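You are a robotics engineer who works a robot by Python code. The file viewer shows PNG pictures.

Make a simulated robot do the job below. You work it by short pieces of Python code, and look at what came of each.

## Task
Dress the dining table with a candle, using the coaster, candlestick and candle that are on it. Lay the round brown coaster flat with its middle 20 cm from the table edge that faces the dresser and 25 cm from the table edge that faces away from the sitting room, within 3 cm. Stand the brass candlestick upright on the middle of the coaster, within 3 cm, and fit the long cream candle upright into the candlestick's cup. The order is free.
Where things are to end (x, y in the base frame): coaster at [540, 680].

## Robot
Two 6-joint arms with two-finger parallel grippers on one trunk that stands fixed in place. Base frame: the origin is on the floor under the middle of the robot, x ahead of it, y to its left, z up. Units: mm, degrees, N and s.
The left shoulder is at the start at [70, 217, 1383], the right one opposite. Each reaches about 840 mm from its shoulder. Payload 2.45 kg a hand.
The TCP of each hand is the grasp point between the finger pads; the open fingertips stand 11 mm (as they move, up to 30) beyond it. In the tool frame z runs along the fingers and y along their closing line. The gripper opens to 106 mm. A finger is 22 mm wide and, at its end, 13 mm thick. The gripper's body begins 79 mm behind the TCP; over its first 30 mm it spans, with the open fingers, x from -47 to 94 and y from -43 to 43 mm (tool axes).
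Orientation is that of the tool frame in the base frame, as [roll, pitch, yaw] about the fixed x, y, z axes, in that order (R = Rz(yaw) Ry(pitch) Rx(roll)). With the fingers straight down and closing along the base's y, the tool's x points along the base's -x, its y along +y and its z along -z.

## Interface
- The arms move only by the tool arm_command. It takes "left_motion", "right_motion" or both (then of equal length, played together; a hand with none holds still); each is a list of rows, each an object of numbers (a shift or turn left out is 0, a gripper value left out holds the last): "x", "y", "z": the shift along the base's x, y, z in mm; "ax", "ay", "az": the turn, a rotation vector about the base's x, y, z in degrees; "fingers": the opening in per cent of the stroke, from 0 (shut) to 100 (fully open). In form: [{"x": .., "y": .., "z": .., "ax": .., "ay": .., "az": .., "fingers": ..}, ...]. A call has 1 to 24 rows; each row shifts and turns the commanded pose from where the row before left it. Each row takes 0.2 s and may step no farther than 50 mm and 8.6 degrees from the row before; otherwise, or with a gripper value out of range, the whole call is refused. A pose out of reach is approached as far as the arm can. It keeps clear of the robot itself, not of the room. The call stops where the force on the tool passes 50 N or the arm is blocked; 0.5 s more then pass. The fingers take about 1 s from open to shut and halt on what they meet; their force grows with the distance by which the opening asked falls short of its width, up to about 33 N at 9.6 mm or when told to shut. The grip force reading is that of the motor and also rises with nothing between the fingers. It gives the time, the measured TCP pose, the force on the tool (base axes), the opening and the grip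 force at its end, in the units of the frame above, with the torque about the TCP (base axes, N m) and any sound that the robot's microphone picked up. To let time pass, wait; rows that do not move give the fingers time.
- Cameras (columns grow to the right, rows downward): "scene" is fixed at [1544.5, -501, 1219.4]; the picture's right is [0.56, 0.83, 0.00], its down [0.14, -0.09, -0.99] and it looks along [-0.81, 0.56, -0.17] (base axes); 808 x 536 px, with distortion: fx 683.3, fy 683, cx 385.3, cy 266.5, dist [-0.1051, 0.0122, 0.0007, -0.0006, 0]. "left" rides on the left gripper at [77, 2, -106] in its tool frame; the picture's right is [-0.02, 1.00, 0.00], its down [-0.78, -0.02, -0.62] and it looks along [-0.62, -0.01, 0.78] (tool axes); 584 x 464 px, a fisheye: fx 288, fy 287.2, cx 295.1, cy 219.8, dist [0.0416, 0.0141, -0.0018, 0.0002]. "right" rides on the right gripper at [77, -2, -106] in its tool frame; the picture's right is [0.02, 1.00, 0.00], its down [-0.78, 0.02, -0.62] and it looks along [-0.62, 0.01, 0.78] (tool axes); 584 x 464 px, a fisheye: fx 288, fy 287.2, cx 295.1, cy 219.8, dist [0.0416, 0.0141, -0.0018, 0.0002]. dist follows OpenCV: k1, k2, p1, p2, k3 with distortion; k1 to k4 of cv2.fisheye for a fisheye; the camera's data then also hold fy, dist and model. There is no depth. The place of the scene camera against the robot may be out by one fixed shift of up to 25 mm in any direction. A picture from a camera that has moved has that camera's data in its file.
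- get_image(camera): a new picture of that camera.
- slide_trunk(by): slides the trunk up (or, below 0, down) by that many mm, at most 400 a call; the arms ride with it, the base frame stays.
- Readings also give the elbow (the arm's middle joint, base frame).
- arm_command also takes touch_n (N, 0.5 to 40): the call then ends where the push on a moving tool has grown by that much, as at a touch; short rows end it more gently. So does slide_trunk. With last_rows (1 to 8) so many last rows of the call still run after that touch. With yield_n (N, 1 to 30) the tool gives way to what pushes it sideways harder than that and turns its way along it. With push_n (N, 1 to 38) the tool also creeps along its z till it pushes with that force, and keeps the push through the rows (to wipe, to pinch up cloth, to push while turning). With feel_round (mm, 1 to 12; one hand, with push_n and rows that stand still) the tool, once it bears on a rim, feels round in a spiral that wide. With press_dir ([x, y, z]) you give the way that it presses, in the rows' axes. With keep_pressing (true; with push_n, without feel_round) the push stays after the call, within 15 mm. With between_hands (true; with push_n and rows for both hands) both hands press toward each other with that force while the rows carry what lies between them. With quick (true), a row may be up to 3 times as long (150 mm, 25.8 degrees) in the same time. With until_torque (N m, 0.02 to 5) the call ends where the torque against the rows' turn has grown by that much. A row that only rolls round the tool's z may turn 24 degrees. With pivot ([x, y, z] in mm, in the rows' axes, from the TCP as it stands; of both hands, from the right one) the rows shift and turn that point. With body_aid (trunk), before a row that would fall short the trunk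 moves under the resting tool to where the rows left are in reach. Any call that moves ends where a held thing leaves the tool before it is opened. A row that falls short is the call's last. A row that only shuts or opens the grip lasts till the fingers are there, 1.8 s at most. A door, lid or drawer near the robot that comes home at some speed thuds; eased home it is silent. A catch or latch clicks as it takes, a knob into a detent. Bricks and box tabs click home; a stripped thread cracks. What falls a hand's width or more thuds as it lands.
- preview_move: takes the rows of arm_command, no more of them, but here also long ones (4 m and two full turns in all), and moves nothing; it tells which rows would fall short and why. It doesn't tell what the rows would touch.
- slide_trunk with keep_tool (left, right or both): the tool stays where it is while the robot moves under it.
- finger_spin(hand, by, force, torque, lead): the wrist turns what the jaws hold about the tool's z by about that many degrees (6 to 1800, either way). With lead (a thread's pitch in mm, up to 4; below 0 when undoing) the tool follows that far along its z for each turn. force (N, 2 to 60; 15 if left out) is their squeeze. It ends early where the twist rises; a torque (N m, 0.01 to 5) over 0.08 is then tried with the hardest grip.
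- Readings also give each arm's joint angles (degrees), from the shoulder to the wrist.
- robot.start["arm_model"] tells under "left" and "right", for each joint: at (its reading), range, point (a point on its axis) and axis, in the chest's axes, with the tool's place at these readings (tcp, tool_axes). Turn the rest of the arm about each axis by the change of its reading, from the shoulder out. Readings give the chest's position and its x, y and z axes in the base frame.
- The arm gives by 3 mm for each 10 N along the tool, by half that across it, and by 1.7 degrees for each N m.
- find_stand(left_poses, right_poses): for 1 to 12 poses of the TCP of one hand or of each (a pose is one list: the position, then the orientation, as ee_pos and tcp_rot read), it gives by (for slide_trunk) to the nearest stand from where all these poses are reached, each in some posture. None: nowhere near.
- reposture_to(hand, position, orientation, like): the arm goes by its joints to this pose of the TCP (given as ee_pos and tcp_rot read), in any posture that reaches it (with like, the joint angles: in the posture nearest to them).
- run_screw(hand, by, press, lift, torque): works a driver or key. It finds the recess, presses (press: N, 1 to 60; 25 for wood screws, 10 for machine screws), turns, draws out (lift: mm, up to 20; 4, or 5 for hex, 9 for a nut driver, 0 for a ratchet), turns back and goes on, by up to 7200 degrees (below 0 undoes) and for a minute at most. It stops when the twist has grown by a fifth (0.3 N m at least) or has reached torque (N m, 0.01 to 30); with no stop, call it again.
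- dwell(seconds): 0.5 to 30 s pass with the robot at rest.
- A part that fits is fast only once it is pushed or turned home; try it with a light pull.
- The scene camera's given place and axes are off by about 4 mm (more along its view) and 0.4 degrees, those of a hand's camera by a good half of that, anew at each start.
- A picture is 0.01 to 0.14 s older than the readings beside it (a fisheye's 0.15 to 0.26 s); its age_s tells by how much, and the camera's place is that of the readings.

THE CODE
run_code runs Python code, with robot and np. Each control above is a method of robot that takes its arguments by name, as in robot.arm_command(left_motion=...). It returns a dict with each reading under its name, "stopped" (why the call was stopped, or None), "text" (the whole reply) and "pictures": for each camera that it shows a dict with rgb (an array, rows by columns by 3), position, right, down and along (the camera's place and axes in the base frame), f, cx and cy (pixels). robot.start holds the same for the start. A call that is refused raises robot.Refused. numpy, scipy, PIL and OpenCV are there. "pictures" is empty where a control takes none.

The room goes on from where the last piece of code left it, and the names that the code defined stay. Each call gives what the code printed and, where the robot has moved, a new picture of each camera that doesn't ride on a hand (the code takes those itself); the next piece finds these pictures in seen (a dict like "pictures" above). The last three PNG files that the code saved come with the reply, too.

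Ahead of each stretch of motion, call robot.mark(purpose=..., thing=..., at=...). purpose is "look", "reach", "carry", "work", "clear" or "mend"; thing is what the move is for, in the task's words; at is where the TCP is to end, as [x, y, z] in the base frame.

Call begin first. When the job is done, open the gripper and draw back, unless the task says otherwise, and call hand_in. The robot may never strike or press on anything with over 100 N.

Request:
begin()

```text
The code runs in /workdir/runs/start0.
time: 0.0
left_ee_pos: [407.8, 448.9, 1067.9]
left_tcp_rot: [-180.0, -0.1, -180.0]
left_wrist_force: [0.6, -0.4, 0.2]
left_torque: [-0.01, 0.0, 0.01]
left_width: 106.0
left_grip_force: 0.1
left_joint angles: [-11.3, 81.8, 0.0, 106.8, 78.9, -81.5, 16.8]
left_elbow: [90.4, 510.7, 1336.1]
right_ee_pos: [641.0, -214.7, 1028.0]
right_tcp_rot: [-179.9, 0.0, 180.0]
right_wrist_force: [-0.9, -0.3, 1.1]
right_torque: [0.02, 0.0, -0.02]
right_width: 106.0
right_grip_force: 0.1
right_joint angles: [49.3, 0.0, 0.0, 51.4, 0.0, -100.6, 0.0]
right_elbow: [315.0, -219.4, 1211.2]
trunk travel left (down, up): [-855.0, 85.0]
chest position: [3.2, 0.9, 1387.1]
chest axes: [[1.0, 0.0, -0.0031], [0.0, 1.0, -0.0012], [0.0031, 0.0012, 1.0]]
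at 0 s; pictures: scene
```

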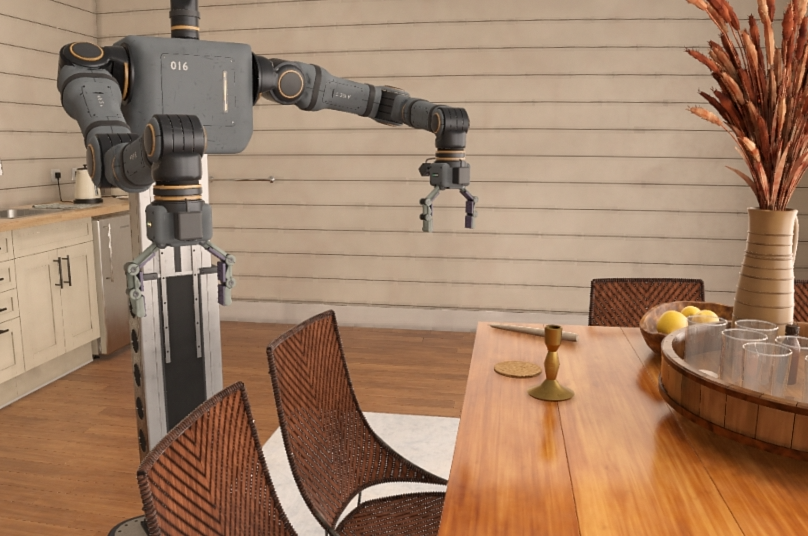

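```python
from PIL import Image
import cv2, json
print(robot.start.keys())
print(robot.start['text'])
print(json.dumps(robot.start['arm_model'],default=lambda a: np.array(a).tolist()))
P={}
for c in ['scene','left','right']:
    r=robot.get_image(camera=c)
    print(r.keys())
    p=r['pictures'][c]
    P[c]=p
    print({k:v for k,v in p.items() if k!='rgb'})
    im=Image.fromarray(p['rgb'])
    if c=='scene':
        im.crop((440,270,720,450)).resize((1400,900),Image.LANCZOS).save('scene_c.png')
    else:
        im.resize((1168,928),Image.LANCZOS).save(c+'.png')
```

```text
dict_keys(['stopped', 'text', 'time', 'left_ee_pos', 'left_tcp_rot', 'left_wrist_force', 'left_torque', 'left_width', 'left_grip_force', 'left_joint angles', 'left_elbow', 'right_ee_pos', 'right_tcp_rot', 'right_wrist_force', 'right_torque', 'right_width', 'right_grip_force', 'right_joint angles', 'right_elbow', 'trunk travel left (down, up)', 'chest position', 'chest axes', 'pictures', 'arm_model'])
time: 0.0
left_ee_pos: [407.8, 448.9, 1067.9]
left_tcp_rot: [-180.0, -0.1, -180.0]
left_wrist_force: [0.6, -0.4, 0.2]
left_torque: [-0.01, 0.0, 0.01]
left_width: 106.0
left_grip_force: 0.1
left_joint angles: [-11.3, 81.8, 0.0, 106.8, 78.9, -81.5, 16.8]
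left_elbow: [90.4, 510.7, 1336.1]
right_ee_pos: [641.0, -214.7, 1028.0]
right_tcp_rot: [-179.9, 0.0, 180.0]
right_wrist_force: [-0.9, -0.3, 1.1]
right_torque: [0.02, 0.0, -0.02]
right_width: 106.0
right_grip_force: 0.1
right_joint angles: [49.3, 0.0, 0.0, 51.4, 0.0, -100.6, 0.0]
right_elbow: [315.0, -219.4, 1211.2]
trunk travel left (down, up): [-855.0, 85.0]
chest position: [3.2, 0.9, 1387.1]
chest axes: [[1.0, 0.0, -0.0031], [0.0, 1.0, -0.0012], [0.0031, 0.0012, 1.0]]
{"left": {"at": [-11.28, 81.82, 0.0, 106.83, 78.88, -81.48, 16.83], "range": [[-66.0, 170.0], [-23.0, 147.0], [0.0, 0.0], [2.0, 144.0], [-164.0, 164.0], [-115.0, 55.0], [-172.0, 172.0]], "point": [[65.8, 146.0, -4.2], [65.8, 215.0, -4.1], [63.3, 303.4, -16.4], [86.6, 509.6, -51.0], [192.0, 508.1, -71.4], [399.6, 445.3, -103.0], [399.9, 445.4, -158.0]], "axis": [[0.0, -1.0, -0.0012], [0.9813, 0.0002, -0.1925], [0.0, 0.0, 0.0], [-0.1905, -0.1412, -0.9715], [-0.9472, 0.2863, 0.1442], [-0.2897, -0.9571, -0.0027], [-0.0047, -0.0014, 1.0]], "slides": [false, false, false, false, false, false, false], "tcp": [400.6, 445.6, -320.0], "tool_axes": [[-1.0, 0.0002, -0.0047], [0.0002, 1.0, 0.0014], [0.0047, 0.0014, -1.0]]}, "right": {"at": [49.29, 0.03, 0.0, 51.39, 0.03, -100.55, -0.01], "range": [[-66.0, 170.0], [-23.0, 147.0], [0.0, 0.0], [2.0, 144.0], [-164.0, 164.0], [-115.0, 55.0], [-172.0, 172.0]], "point": [[65.8, -149.4, -4.5], [65.8, -218.4, -4.6], [133.6, -218.4, -62.6], [311.2, -218.3, -175.6], [418.0, -218.4, -185.2], [633.4, -218.5, -143.9], [633.6, -218.4, -198.9]], "axis": [[0.0, -1.0, -0.0012], [-0.6499, 0.0009, -0.76], [0.0, 0.0, 0.0], [-0.0004, -1.0, -0.0009], [0.9821, -0.0006, 0.1883], [-0.0003, -1.0, -0.0014], [0.0052, 0.0014, -1.0]], "slides": [false, false, false, false, false, false, false], "tcp":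 [634.5, -218.2, -360.9], "tool_axes": [[-1.0, 0.0001, -0.0052], [0.0, 1.0, 0.0014], [0.0052, 0.0014, -1.0]]}}
dict_keys(['stopped', 'text', 'taken', 'pictures'])
{'position': array([1544.5, -501. , 1219.4]), 'right': array([0.5634, 0.8262, 0.    ]), 'down': array([ 0.1366, -0.0932, -0.9862]), 'along': array([-0.8148,  0.5556, -0.1654]), 'f': 683.3, 'cx': 385.3, 'cy': 266.5, 'fy': 683.0, 'dist': array([-0.1051,  0.0122,  0.0007, -0.0006,  0.    ]), 'model': 'radial', 'age_s': 0.067}
dict_keys(['stopped', 'text', 'taken', 'pictures'])
{'position': array([ 328.7,  450.8, 1173.8]), 'right': array([ 2.160e-02,  9.998e-01, -4.000e-04]), 'down': array([ 0.7842, -0.0166,  0.6203]), 'along': array([ 0.6201, -0.0137, -0.7844]), 'f': 288.0, 'cx': 295.1, 'cy': 219.8, 'fy': 287.2, 'dist': array([ 0.0416,  0.0141, -0.0018,  0.0002]), 'model': 'fisheye', 'age_s': 0.21}
dict_keys(['stopped', 'text', 'taken', 'pictures'])
{'position': array([ 564.6, -216.2, 1133.3]), 'right': array([-0.0219,  0.9998, -0.0012]), 'down': array([0.7837, 0.0179, 0.6208]), 'along': array([ 0.6207,  0.0127, -0.7839]), 'f': 288.0, 'cx': 295.1, 'cy': 219.8, 'fy': 287.2, 'dist': array([ 0.0416,  0.0141, -0.0018,  0.0002]), 'model': 'fisheye', 'age_s': 0.211}
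at 0 s; pictures: scene_c.png, left.png, right.png
```

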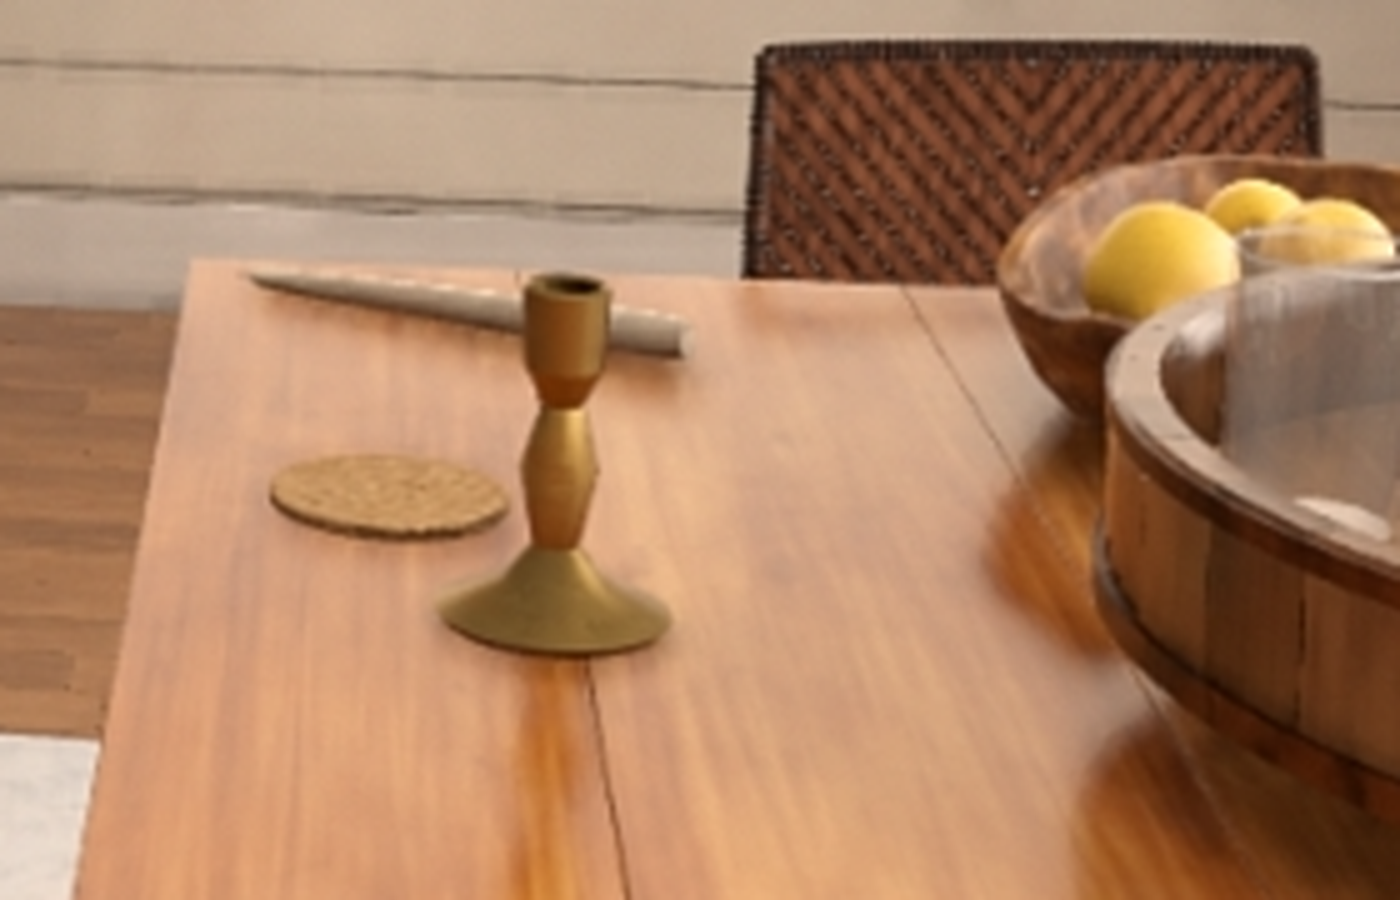

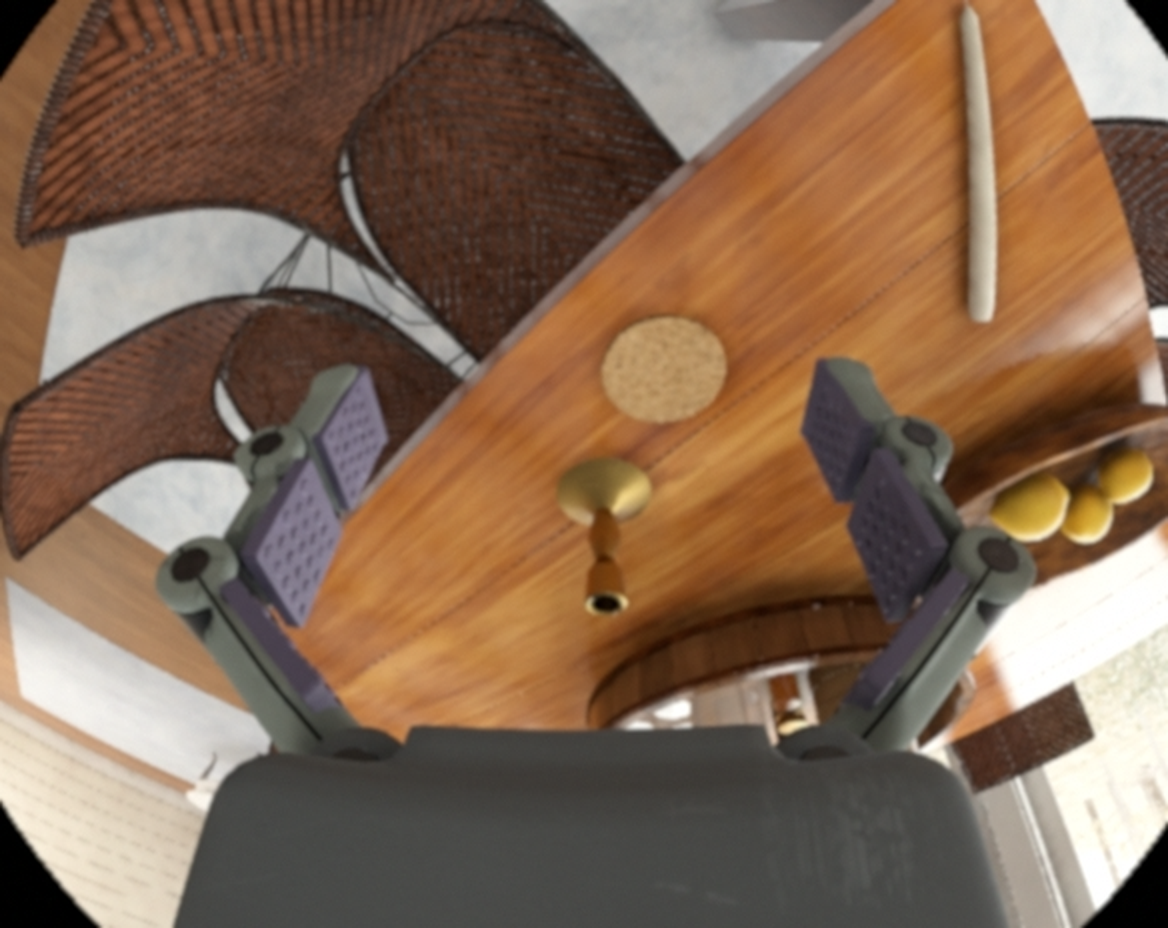

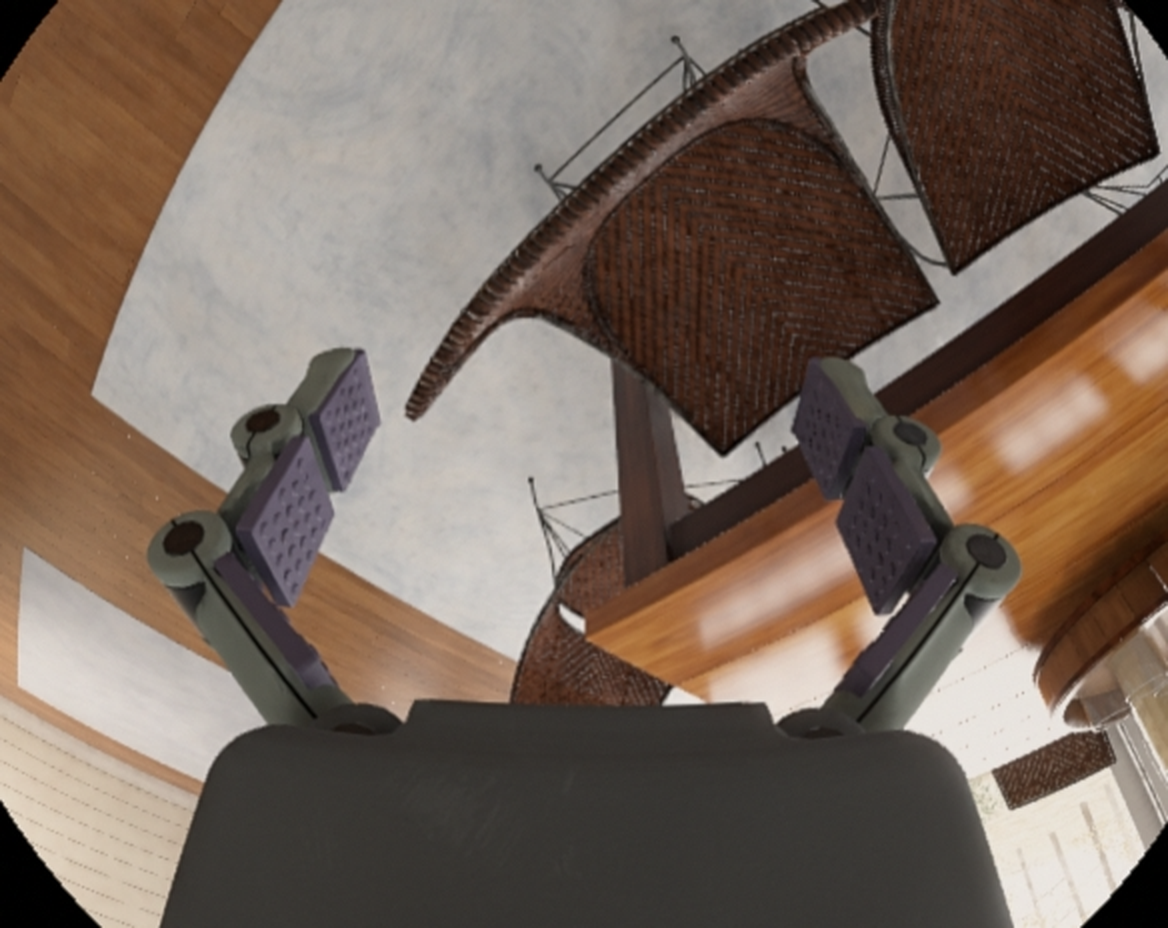

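```python
from scipy.spatial.transform import Rotation as Rot
from scipy.optimize import least_squares
def K(p): return np.array([[p['f'],0,p['cx']],[0,p['fy'],p['cy']],[0,0,1.]])
def Rc(p): return np.array([p['right'],p['down'],p['along']]).T
def ray(p,uv):
    uv=np.array(uv,float).reshape(-1,1,2)
    if p['model']=='fisheye':
        x=(uv[:,0,0]-p['cx'])/p['f']; y=(uv[:,0,1]-p['cy'])/p['fy']
        td=np.hypot(x,y); t=td.copy(); k=p['dist']
        for _ in range(30):
            t=t-(t*(1+k[0]*t**2+k[1]*t**4+k[2]*t**6+k[3]*t**8)-td)/(1+3*k[0]*t**2+5*k[1]*t**4+7*k[2]*t**6+9*k[3]*t**8)
        s=np.sin(t)/np.maximum(td,1e-9)
        d=np.c_[x*s,y*s,np.cos(t)]
    else:
        n=cv2.undistortPoints(uv,K(p),np.array(p['dist']))[:,0]
        d=np.c_[n,np.ones(len(n))]; d/=np.linalg.norm(d,axis=1)[:,None]
    d=d@Rc(p).T
    return d
def proj(p,X):
    X=np.array(X,float).reshape(-1,3)
    c=(X-p['position'])@Rc(p)
    if p['model']=='fisheye':
        r=np.hypot(c[:,0],c[:,1]); t=np.arctan2(r,c[:,2]); k=p['dist']
        td=t*(1+k[0]*t**2+k[1]*t**4+k[2]*t**6+k[3]*t**8)
        return np.c_[p['cx']+p['f']*td*c[:,0]/r,p['cy']+p['fy']*td*c[:,1]/r]
    return cv2.projectPoints(c,np.zeros(3),np.zeros(3),K(p),np.array(p['dist']))[0][:,0]
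def onz(p,uv,z):
    d=ray(p,uv); t=(z-p['position'][2])/d[:,2]
    return p['position']+d*t[:,None]
def tri(obs):
    A=np.zeros((3,3));b=np.zeros(3)
    for p,uv in obs:
        d=ray(p,uv)[0]; M=np.eye(3)-np.outer(d,d); A+=M; b+=M@p['position']
    X=np.linalg.solve(A,b)
    return X,[np.linalg.norm(np.cross(X-p['position'],ray(p,uv)[0])) for p,uv in obs]
np.set_printoptions(precision=1,suppress=True)
S0,L0,R0=P['scene'],P['left'],P['right']
def sc(x,y): return (440+(x+.5)/5-.5,270+(y+.5)/5-.5)
def h(x,y): return ((x+.5)/2-.5,(y+.5)/2-.5)
for n,a,b in [('coaster',sc(390,493),h(664,369)),('cup',sc(567,285),h(607,603)),('tip',sc(248,276),h(968,6)),('butt',sc(687,338),h(981,319)),('base',sc(555,612),h(604,491))]:
    print(n,tri([(S0,a),(L0,b)]))
def crop(p,box,s,name):
    Image.fromarray(p['rgb']).crop(box).resize(((box[2]-box[0])*s,(box[3]-box[1])*s),Image.BICUBIC).save(name)
crop(L0,(260,140,380,320),7,'a.png')
crop(L0,(440,0,560,180),7,'b.png')
```

```text
coaster (array([570. , 502.8, 774.1]), [np.float64(2.7183203648320604), np.float64(2.7194097119748197)])
cup (array([706. , 453.2, 901.6]), [np.float64(3.6488377320931553), np.float64(3.6495436552952953)])
tip (array([272.7, 700. , 777.4]), [np.float64(5.035724514139077), np.float64(5.036766033682185)])
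butt (array([507.3, 767.2, 787.8]), [np.float64(5.387700630952923), np.float64(5.388668243731824)])
base (array([706.6, 453.5, 772.1]), [np.float64(2.321912480416661), np.float64(2.3229237071077242)])
at 0 s; pictures: a.png, b.png
```

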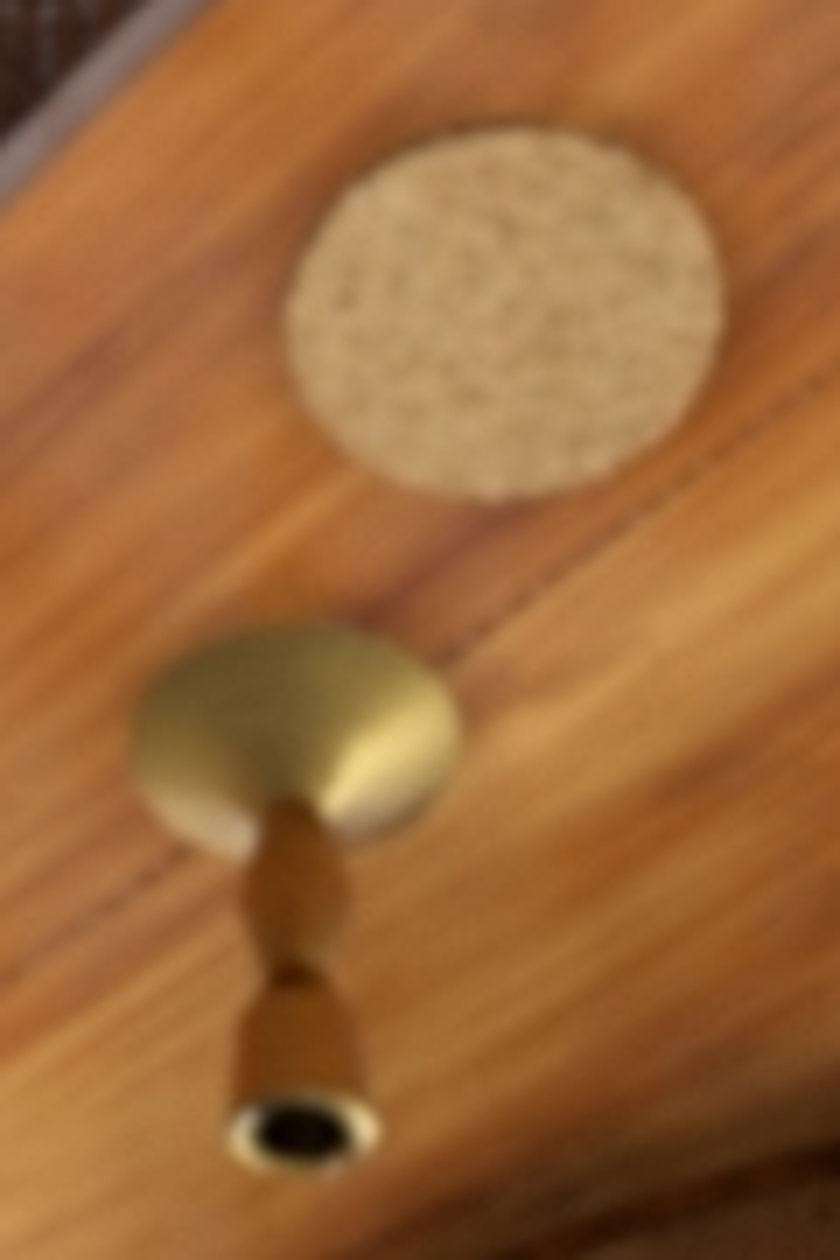

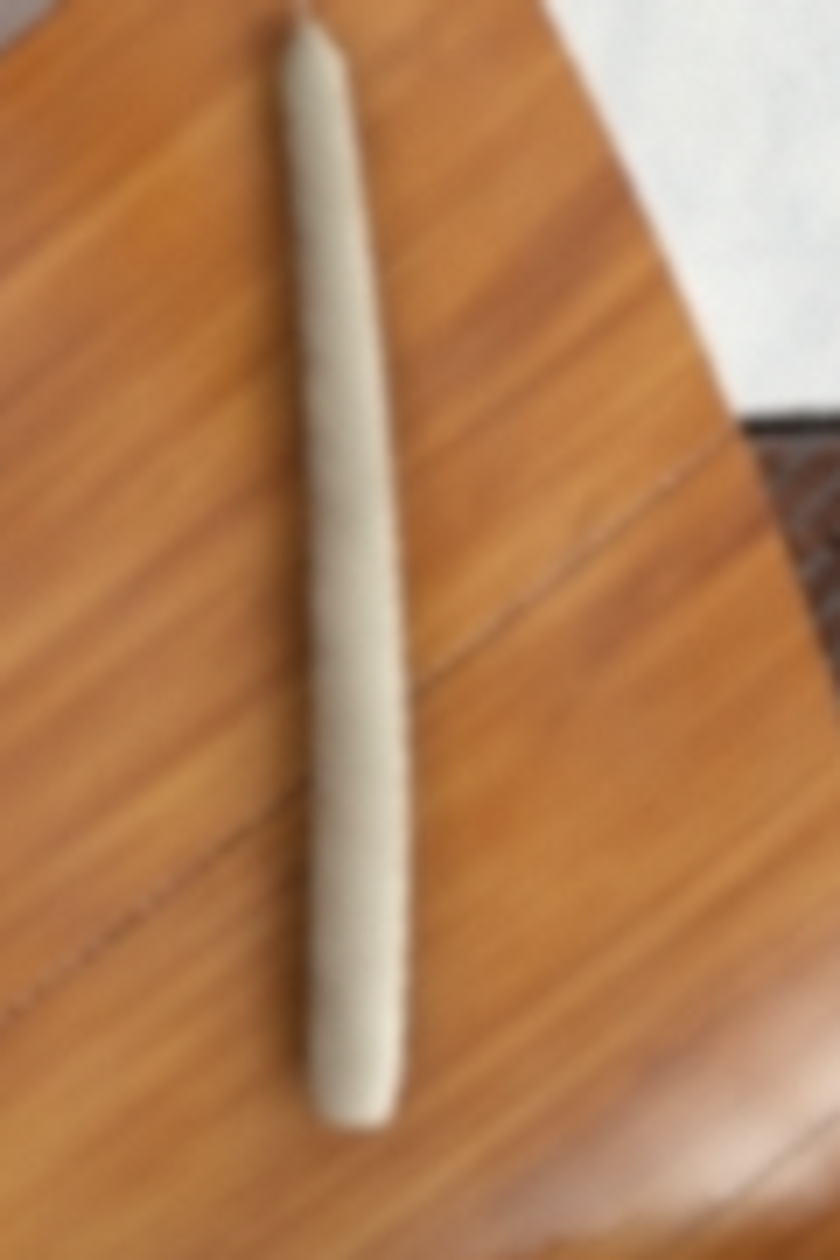

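```python
from PIL import ImageDraw
def cropm(p,box,s,name,pts=None):
    im=Image.fromarray(p['rgb']).crop(box).resize(((box[2]-box[0])*s,(box[3]-box[1])*s),Image.BICUBIC)
    d=ImageDraw.Draw(im)
    if pts is not None:
        for u,v in proj(p,pts):
            x=(u+.5-box[0])*s;y=(v+.5-box[1])*s
            d.ellipse((x-2,y-2,x+2,y+2),fill=(0,255,255))
    im.save(name)
def avg(c,n=6):
    ps=[robot.get_image(camera=c)['pictures'][c] for _ in range(n)]
    p=dict(ps[-1]); p['rgb']=np.mean([q['rgb'].astype(float) for q in ps],0).round().astype(np.uint8); return p
S0=avg('scene');L0=avg('left');R0=avg('right')
l=np.array(robot.start['left_ee_pos']);r_=np.array(robot.start['right_ee_pos'])
def tips(c): return [c+[dx,dy,-11] for dx in(-11,11) for dy in (-53,53)]
cropm(S0,(400,140,500,245),9,'a.png',tips(l))
cropm(S0,(110,200,250,330),7,'b.png',tips(r_))
def top(p,z,x0,x1,y0,y1,s,name,marks=[]):
    # picture: up = +x , left = +y
    xs=np.arange(x1,x0,-1/s);ys=np.arange(y1,y0,-1/s)
    X,Y=np.meshgrid(xs,ys,indexing='ij')
    uv=proj(p,np.c_[X.ravel(),Y.ravel(),np.full(X.size,z)]).reshape(*X.shape,2).astype(np.float32)
    im=cv2.remap(p['rgb'],uv[...,0],uv[...,1],cv2.INTER_CUBIC)
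    im=Image.fromarray(im);d=ImageDraw.Draw(im)
    st=100 if (x1-x0)>400 else 20
    for x in range(int(np.ceil(x0/st))*st,int(x1),st):
        d.text((2,(x1-x)*s),str(x),fill=(0,255,255))
        for y in range(int(np.ceil(y0/st))*st,int(y1),st):
            a,b=(y1-y)*s,(x1-x)*s; d.ellipse((a-1.5,b-1.5,a+1.5,b+1.5),fill=(0,255,255))
    for y in range(int(np.ceil(y0/st))*st,int(y1),st): d.text(((y1-y)*s,2),str(y),fill=(0,255,255))
    for x,y,r in marks:
        a,b=(y1-y)*s,(x1-x)*s; d.ellipse((a-r*s,b-r*s,a+r*s,b+r*s),outline=(0,255,0))
    im.save(name)
top(L0,768,100,1000,200,1150,1.1,'c.png',[(540,680,50)])
```

```text
at 0 s; pictures: a.png, b.png, c.png
```

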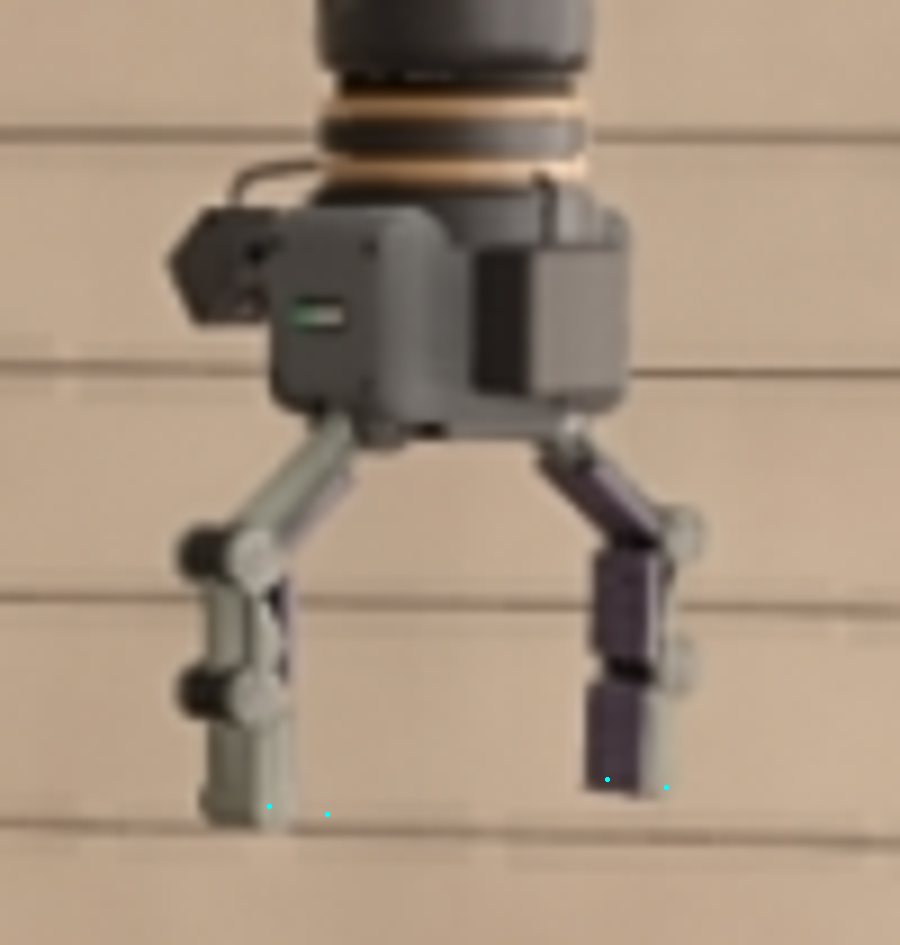

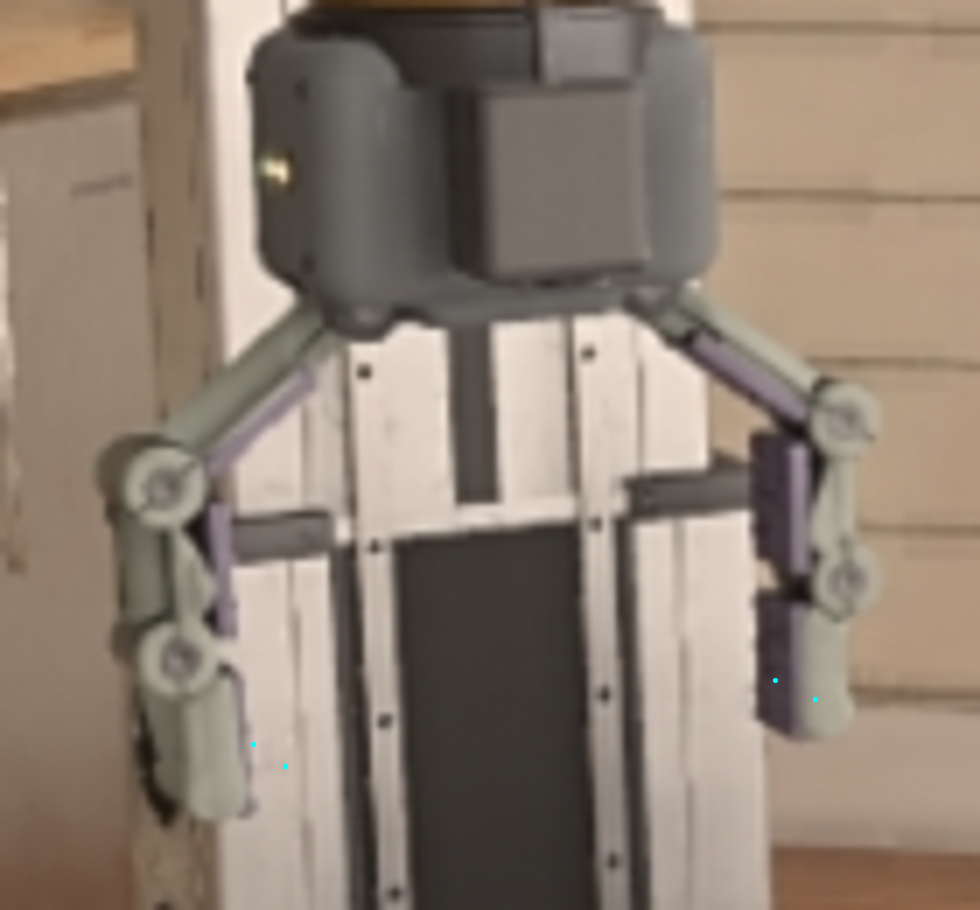

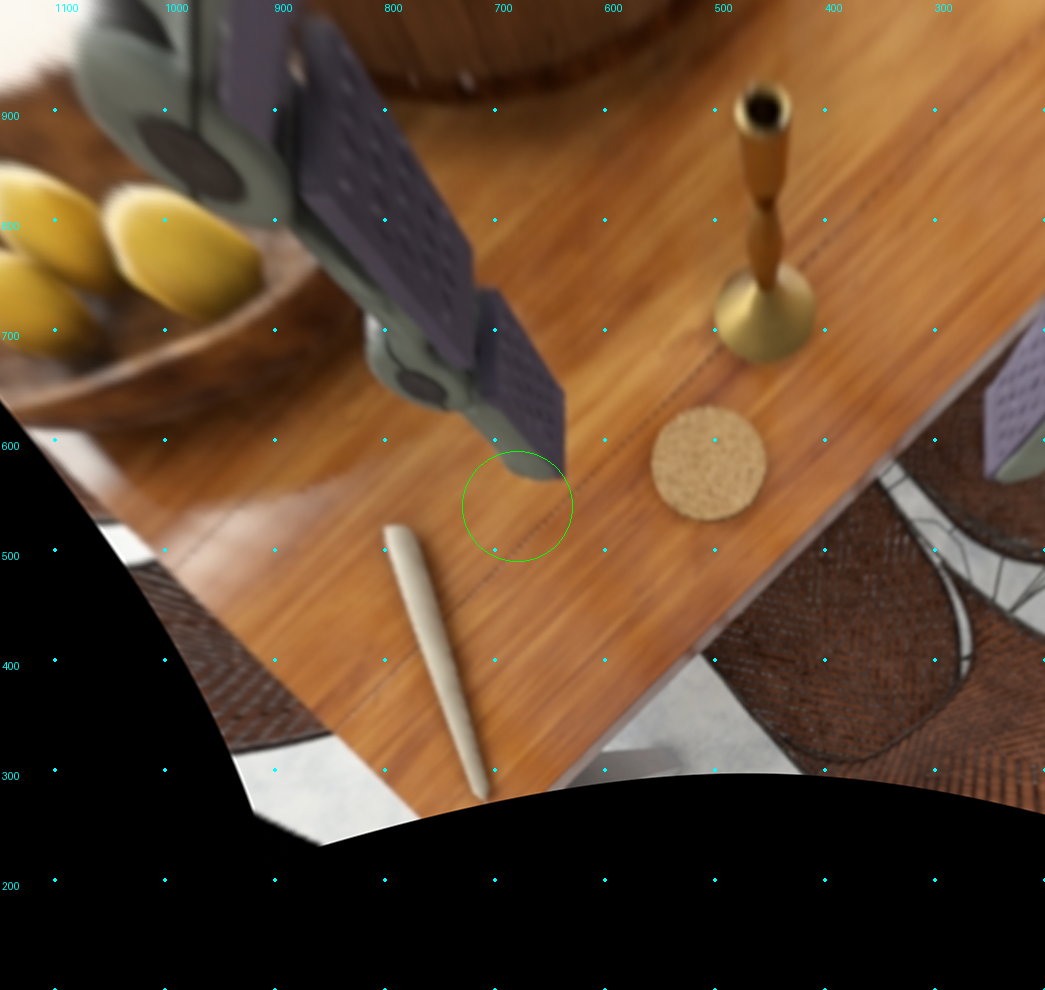

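```python
cropm(S0,(485,315,585,410),11,'a.png')
cropm(L0,(120,160,480,330),4,'b.png',tips(l))
```

```text
at 0 s; pictures: a.png, b.png
```

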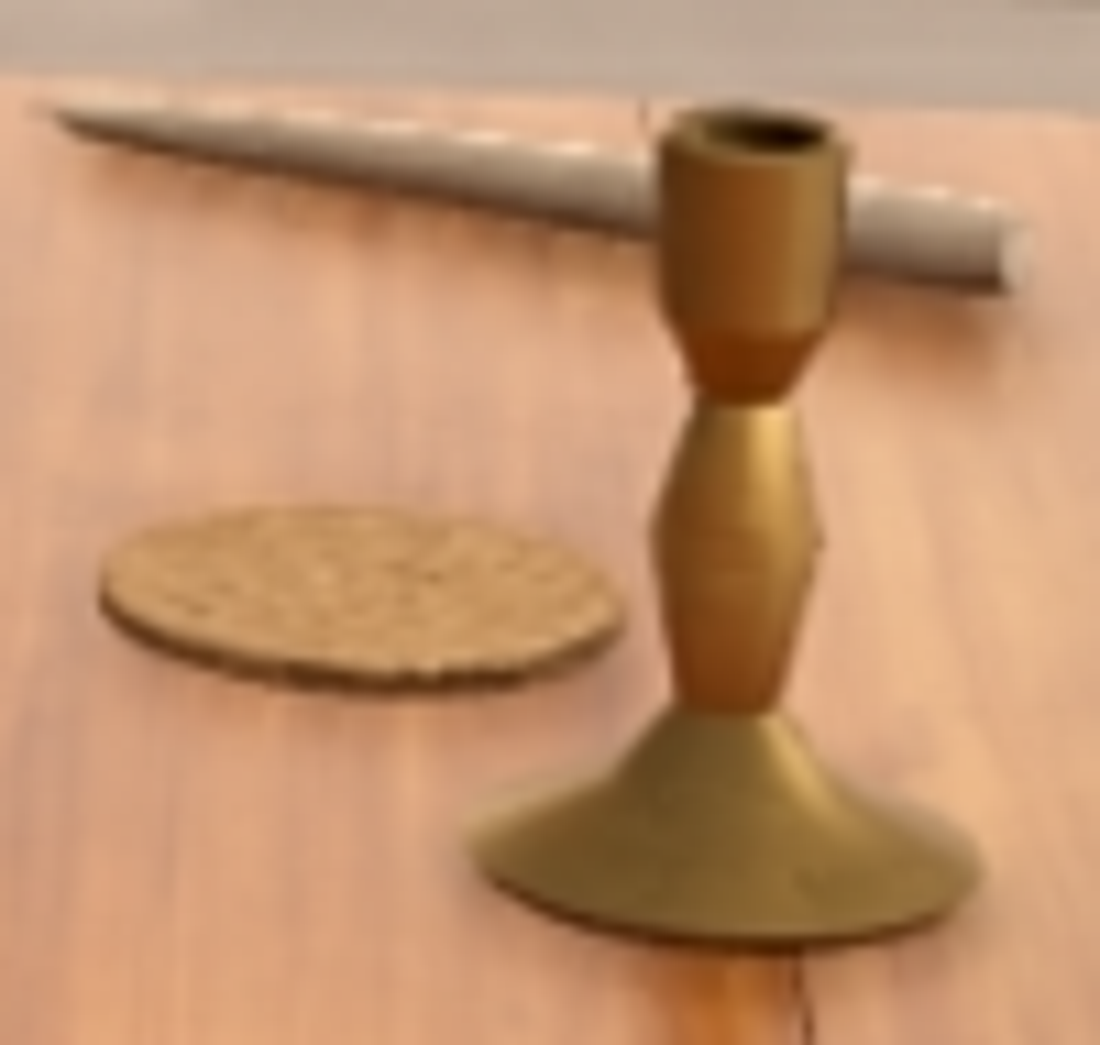

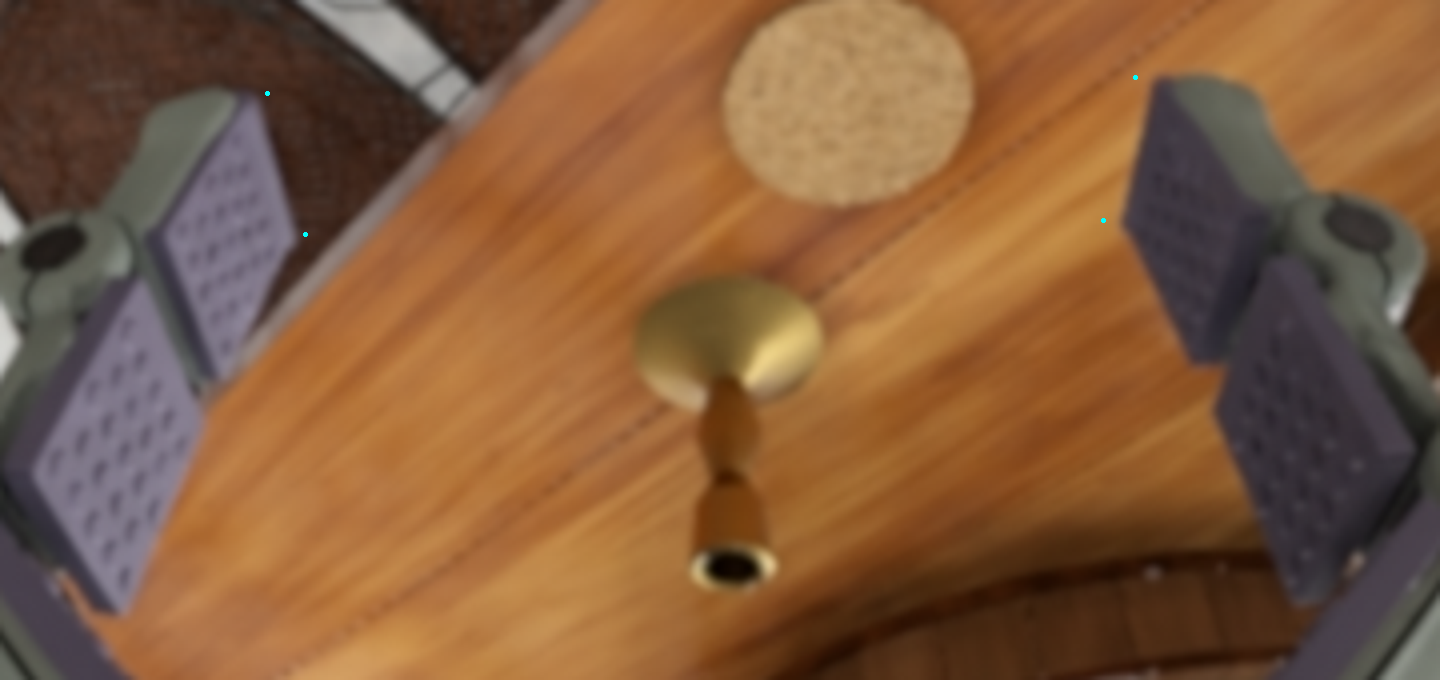

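```python
def cp(box,s): return lambda x,y:(box[0]+(x+.5)/s-.5,box[1]+(y+.5)/s-.5)
a=cp((485,315),11); la=cp((260,140),7); lb=cp((440,0),7); sl=cp((400,140),9); sr=cp((110,200),7); lf=cp((120,160),4)
pairs={'coaster':(a(362,589),la(505,315)),'cup':(a(756,130),la(303,1133)),'tip':(a(48,110),lb(305,18)),'butt':(a(1015,252),lb(357,1118)),'base':(a(726,855),la(293,745)),'seam':(a(641,101),lb(737,428))}
known=[(l+[-11,54.7,-11],sl(586,790)),(l+[11,54.7,-11],sl(643,798)),(l+[11,-54.7,-11],sl(297,828)),(r_+[-11,54.7,-11],sr(756,720)),(r_+[11,54.7,-11],sr(790,741)),(r_+[11,-54.7,-11],sr(256,815))]
knownL=[(l+[-11,-54.7,-11],lf(259,93)),(l+[11,-54.7,-11],lf(298,236)),(l+[-11,54.7,-11],lf(1156,77)),(l+[11,54.7,-11],lf(1122,222))]
def mod(p,x):
    q=dict(p);R=Rot.from_rotvec(np.radians(x[3:6])).as_matrix()
    q['position']=p['position']+x[:3]
    for k in('right','down','along'):q[k]=R@p[k]
    return q
X0=np.array([tri([(S0,u),(L0,v)])[0] for u,v in pairs.values()])
def res(x):
    s=mod(S0,x[:6]);L=mod(L0,x[6:12]);X=x[12:].reshape(-1,3)
    r=[x[:3]/12,x[3:6]/.3,x[6:9]/1.7,x[9:12]/.2]
    for Xi,(u,v) in zip(X,pairs.values()):
        r+= [(proj(s,Xi)[0]-u)/.5,(proj(L,Xi)[0]-v)/.7]
    for Xi,u in known: r.append((proj(s,Xi)[0]-u)/.8)
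    for Xi,u in knownL: r.append((proj(L,Xi)[0]-u)/1.5)
    r.append([(X[0,2]-X[5,2]-4)/1.5,(X[3,2]-X[5,2]-10.5)/1.5,(X[4,2]-X[5,2]-2)/1.5])
    r.append((X[1,:2]-X[4,:2])/1)
    return np.concatenate(r)
o=least_squares(res,np.r_[np.zeros(12),X0.ravel()])
np.set_printoptions(precision=2,suppress=True)
print(o.x[:12],o.cost);sd=np.sqrt(np.diag(np.linalg.inv(o.jac.T@o.jac)))
for n,X,s in zip(pairs,o.x[12:].reshape(-1,3),sd[12:].reshape(-1,3)):print(n,X,s)
xs=o.x[:6].copy();xl=o.x[6:12].copy()
Sm=mod(S0,xs);Lm=mod(L0,xl)
XX=o.x[12:].reshape(-1,3)
def wid(p,u,v,X): 
    d=ray(p,[u,v]);return np.arccos(d[0]@d[1]/np.linalg.norm(d[0])/np.linalg.norm(d[1]))*np.linalg.norm(X-p['position'])
print('coaster',wid(Sm,a(98,578),a(627,606),XX[0]),wid(Lm,la(285,325),la(724,300),XX[0]))
print('cup',wid(Sm,a(657,170),a(848,180),XX[1]),'hole',wid(Sm,a(692,126),a(822,134),XX[1]),wid(Lm,la(252,1133),la(354,1133),XX[1]))
print('base',wid(Sm,a(465,840),a(987,870),XX[4]),'candle',wid(Sm,a(940,195),a(932,284),XX[3]),wid(Lm,lb(312,950),lb(412,950),XX[3]-[40,10,0]))
```

```text
[-3.46  3.24  9.2  -0.31 -0.01 -0.27  0.18 -0.52 -0.59 -0.2  -0.01  0.12] 10.352900602493051
coaster [571.15 503.58 777.36] [1.55 1.39 1.47]
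cup [707.99 454.15 904.17] [1.8  1.37 1.3 ]
tip [274.63 699.79 779.43] [1.79 2.18 2.2 ]
butt [508.91 770.3  786.03] [1.58 2.12 1.69]
base [708.18 454.07 775.28] [1.78 1.45 1.45]
seam [334.54 838.38 773.67] [1.87 2.53 1.56]
coaster 99.82312560736592 101.32494102497827
cup 31.829528431928136 hole 21.67899321366638 23.127106362699045
base 88.72970872506208 candle 19.482626537205956 23.481833173804286
at 0 s; pictures: none, as the robot has not moved
```

```python
print('chair near corner',tri([(Sm,(139,468)),(R0,h(412,414))]))
print('chair1 far corner',tri([(Sm,(243,383)),(Lm,h(12,410))]))
print('chair1 near corner',tri([(Sm,(139,468)),(Lm,h(14,556))]))
print('chair2 near corner',tri([(Sm,(268,349)),(Lm,h(22,243))]))
for z in (830,860): print(onz(Sm,[(139,468),(243,383),(268,349),(333,311)],z))
print('edge',onz(Sm,[(478,322),(460,418),(438,533),(620,327)],773.5))
print('edgeL',onz(Lm,[h(896,0),h(690,175),h(470,385),h(1035,0),h(1092,122),h(1148,305)],773.5))
AM=robot.start['arm_model']
CH=np.array(robot.start['chest position']);CA=np.array(robot.start['chest axes']).T
def fk(hand,q,dz=0,full=False):
    m=AM[hand];R=np.eye(3);t=np.zeros(3);pts=[]
    for i in range(7):
        ax=np.array(m['axis'][i]);p=np.array(m['point'][i])
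        pts.append(R@p+t)
        if np.linalg.norm(ax)<.5: continue
        Ri=Rot.from_rotvec(ax/np.linalg.norm(ax)*np.radians(q[i]-m['at'][i])).as_matrix()
        t=t+R@(p-Ri@p);R=R@Ri
    pos=CA@(R@np.array(m['tcp'])+t)+CH+[0,0,dz];Rt=CA@R@np.array(m['tool_axes']).T
    if full: return pos,Rt,np.array(pts)@CA.T+CH+[0,0,dz]
    return pos,Rt
idx=[0,1,3,4,5,6]
def ik(hand,pos,R,q0,dz=0,lim=True):
    rg=np.array(AM[hand]['range'])[idx]
    def f(x):
        q=np.zeros(7);q[idx]=x;p,Rt=fk(hand,q,dz)
        return np.r_[p-pos,200*Rot.from_matrix(Rt@R.T).as_rotvec()]
    x0=np.array(q0,float)[idx]
    if lim: o=least_squares(f,np.clip(x0,rg[:,0]+.01,rg[:,1]-.01),bounds=(rg[:,0],rg[:,1]),max_nfev=60)
    else: o=least_squares(f,x0,max_nfev=60)
    q=np.zeros(7);q[idx]=o.x;return q,np.linalg.norm(o.fun)
Rdown=np.diag([-1.,1,-1])
def ori(head,tilt,roll=0):
    return Rot.from_euler('z',head,degrees=True).as_matrix()@Rot.from_euler('y',-tilt,degrees=True).as_matrix()@Rdown@Rot.from_euler('z',roll,degrees=True).as_matrix()
qL=robot.start['left_joint angles'];qR=robot.start['right_joint angles']
print(fk('left',qL)[0],fk('right',qR)[0])
np.set_printoptions(precision=1,suppress=True)
for dz in(-150,-200,-250,-300):
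    print('dz',dz,'right keep',ik('right',r_,Rdown,qR,dz))
    for tilt in (15,20,25,30):
        for n,c,hd in(('pick',[571,504,774],35),('place',[540,680,774],45)):
            R=ori(hd,tilt);p=np.array(c)-R@[10,0,16]
            q,e=ik('left',p,R,qL,dz);print('  ',tilt,n,q,round(e,1),fk('left',q,dz,True)[2][3])
```

```text
chair near corner (array([ 763.27, -319.35,  860.21]), [np.float64(0.18973704155502172), np.float64(0.18743514313297127)])
chair1 far corner (array([533.27, -91.64, 858.03]), [np.float64(4.292891085036078), np.float64(4.293066400222597)])
chair1 near corner (array([ 760.55, -317.94,  857.98]), [np.float64(0.926521174053139), np.float64(0.9265458012110195)])
chair2 near corner (array([386.06,  25.86, 856.2 ]), [np.float64(0.9173376712489172), np.float64(0.9172422066407498)])
[[ 699.68 -304.56  830.  ]
 [ 467.53  -61.64  830.  ]
 [ 302.17   63.18  830.  ]
 [  90.03  340.16  830.  ]]
[[ 763.01 -319.1   860.  ]
 [ 548.33  -94.46  860.  ]
 [ 395.41   20.96  860.  ]
 [ 199.23  277.1   860.  ]]
edge [[220.94 710.36 773.5 ]
 [699.79 235.55 773.5 ]
 [961.07 -23.22 773.5 ]
 [481.12 974.2  773.5 ]]
edgeL [[281.29 648.87 773.5 ]
 [414.64 514.92 773.5 ]
 [584.54 342.92 773.5 ]
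 [256.95 760.71 773.5 ]
 [333.87 840.26 773.5 ]
 [484.72 992.25 773.5 ]]
[ 402.6   446.17 1065.1 ] [ 636.49 -217.5  1024.65]
dz -150 right keep (array([  64.3,   -0.3,    0. ,   50.8,   -0.2, -115. ,    0.2]), np.float64(14.653030021868457))
   15 pick [ 30.7  30.8   0.   55.3  21.4 -75.8  18.6] 0.0 [ 224.9  368.5 1028. ]
   15 place [ 53.5  41.    0.   10.9  23.  -54.1   3.2] 22.9 [ 267.2  411.  1122.6]
   20 pick [ 25.2  31.6   0.   62.4  20.9 -72.6  22. ] 0.0 [ 203.6  371.8 1015.8]
   20 place [ 52.7  40.7   0.   10.9  23.1 -50.7   3.5] 10.7 [ 266.3  410.  1119.4]
   25 pick [ 20.3  32.1   0.   68.1  19.5 -68.7  25.4] 0.0 [ 184.2  374.2 1006.5]
   25 place [ 46.6  40.9   0.   18.5  25.  -49.9   6.3] 0.0 [ 252.7  410.6 1099.2]
   30 pick [ 16.   32.5   0.   72.7  17.1 -64.4  28.9] 0.0 [166.4 375.6 999.2]
   30 place [ 32.9  42.3   0.   35.9  27.8 -50.1  14.6] 0.0 [ 213.2  416.3 1063.8]
dz -200 right keep (array([  77.9,   -0.3,    0. ,   34.1,   -0.1, -115. ,    0.3]), np.float64(26.101053759324113))
   15 pick [ 30.5  33.6   0.   63.5  23.5 -83.7  20.5] 0.0 [220.3 380.6 984.1]
   15 place [ 59.3  42.4   0.   10.9  19.8 -61.1   2.7] 10.4 [ 272.9  416.6 1095.8]
   20 pick [ 25.3  34.7   0.   70.   23.3 -80.1  23.8] 0.0 [200.1 385.2 973.9]
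   20 place [ 50.4  43.1   0.   22.5  24.  -62.3   6.1] 0.0 [ 255.2  419.1 1066.6]
   25 pick [ 20.5  35.6   0.   75.5  22.3 -76.1  27.1] 0.0 [181.2 389.1 966.1]
   25 place [ 36.7  45.2   0.   39.4  29.1 -62.3  13.3] 0.0 [ 218.1  426.9 1032. ]
   30 pick [ 16.   36.3   0.   80.1  20.2 -71.8  30.5] 0.0 [163.5 392.1 960.2]
   30 place [ 28.2  46.8   0.   48.8  30.6 -59.   19.1] 0.0 [ 191.2  432.8 1016.9]
dz -250 right keep (array([  90. ,   -0.3,    0. ,   20.3,   -0. , -115. ,    0.3]), np.float64(26.28946801787906))
   15 pick [ 32.2  36.    0.   69.1  25.3 -90.8  21.7] 0.0 [222.1 391.  944.6]
   15 place [ 65.4  43.6   0.   10.9  16.2 -67.6   2.2] 1.2 [ 277.3  421.  1069.7]
   20 pick [ 27.   37.5   0.   75.4  25.6 -87.1  25. ] 0.0 [202.5 397.  935.6]
   20 place [ 45.1  46.4   0.   37.2  27.3 -72.6  10.2] 0.0 [ 235.2  431.4 1008.6]
   25 pick [ 22.1  38.8   0.   80.9  25.  -83.   28.3] 0.0 [183.7 402.5 929. ]
   25 place [ 35.1  48.8   0.   48.6  31.4 -70.1  16. ] 0.0 [205.8 439.7 988.9]
   30 pick [ 17.5  40.    0.   85.6  23.5 -78.5  31.7] 0.0 [165.8 407.3 924.2]
   30 place [ 27.   51.    0.   56.7  33.3 -65.9  21.6] 0.0 [180.5 447.  979. ]
dz -300 right keep (array([  99.3,   -0.3,    0. ,   11.7,    0. , -115. ,    0.3]), np.float64(19.603155453793615))
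   15 pick [ 35.4  37.9   0.   72.7  26.5 -97.4  22.2] 0.0 [229.1 398.7 908.3]
   15 place [ 59.1  45.9   0.   27.9  20.3 -80.    5.5] 0.0 [ 261.8  429.6 1001.5]
   20 pick [ 30.3  39.7   0.   79.   27.3 -93.7  25.5] 0.0 [209.9 406.  899.7]
   20 place [ 45.9  48.8   0.   43.9  28.1 -80.   11.6] 0.0 [230.1 439.9 967.3]
   25 pick [ 25.3  41.5   0.   84.6  27.4 -89.5  28.8] 0.0 [191.  413.1 893.7]
   25 place [ 36.4  51.7   0.   54.   32.7 -76.8  17.1] 0.0 [202.4 449.3 951.5]
   30 pick [ 20.6  43.3   0.   89.5  26.6 -85.   32.4] 0.0 [172.7 419.8 890. ]
   30 place [ 28.3  54.5   0.   61.7  35.4 -72.2  22.7] 0.0 [176.9 458.1 944.3]
at 0 s; pictures: none, as the robot has not moved
```

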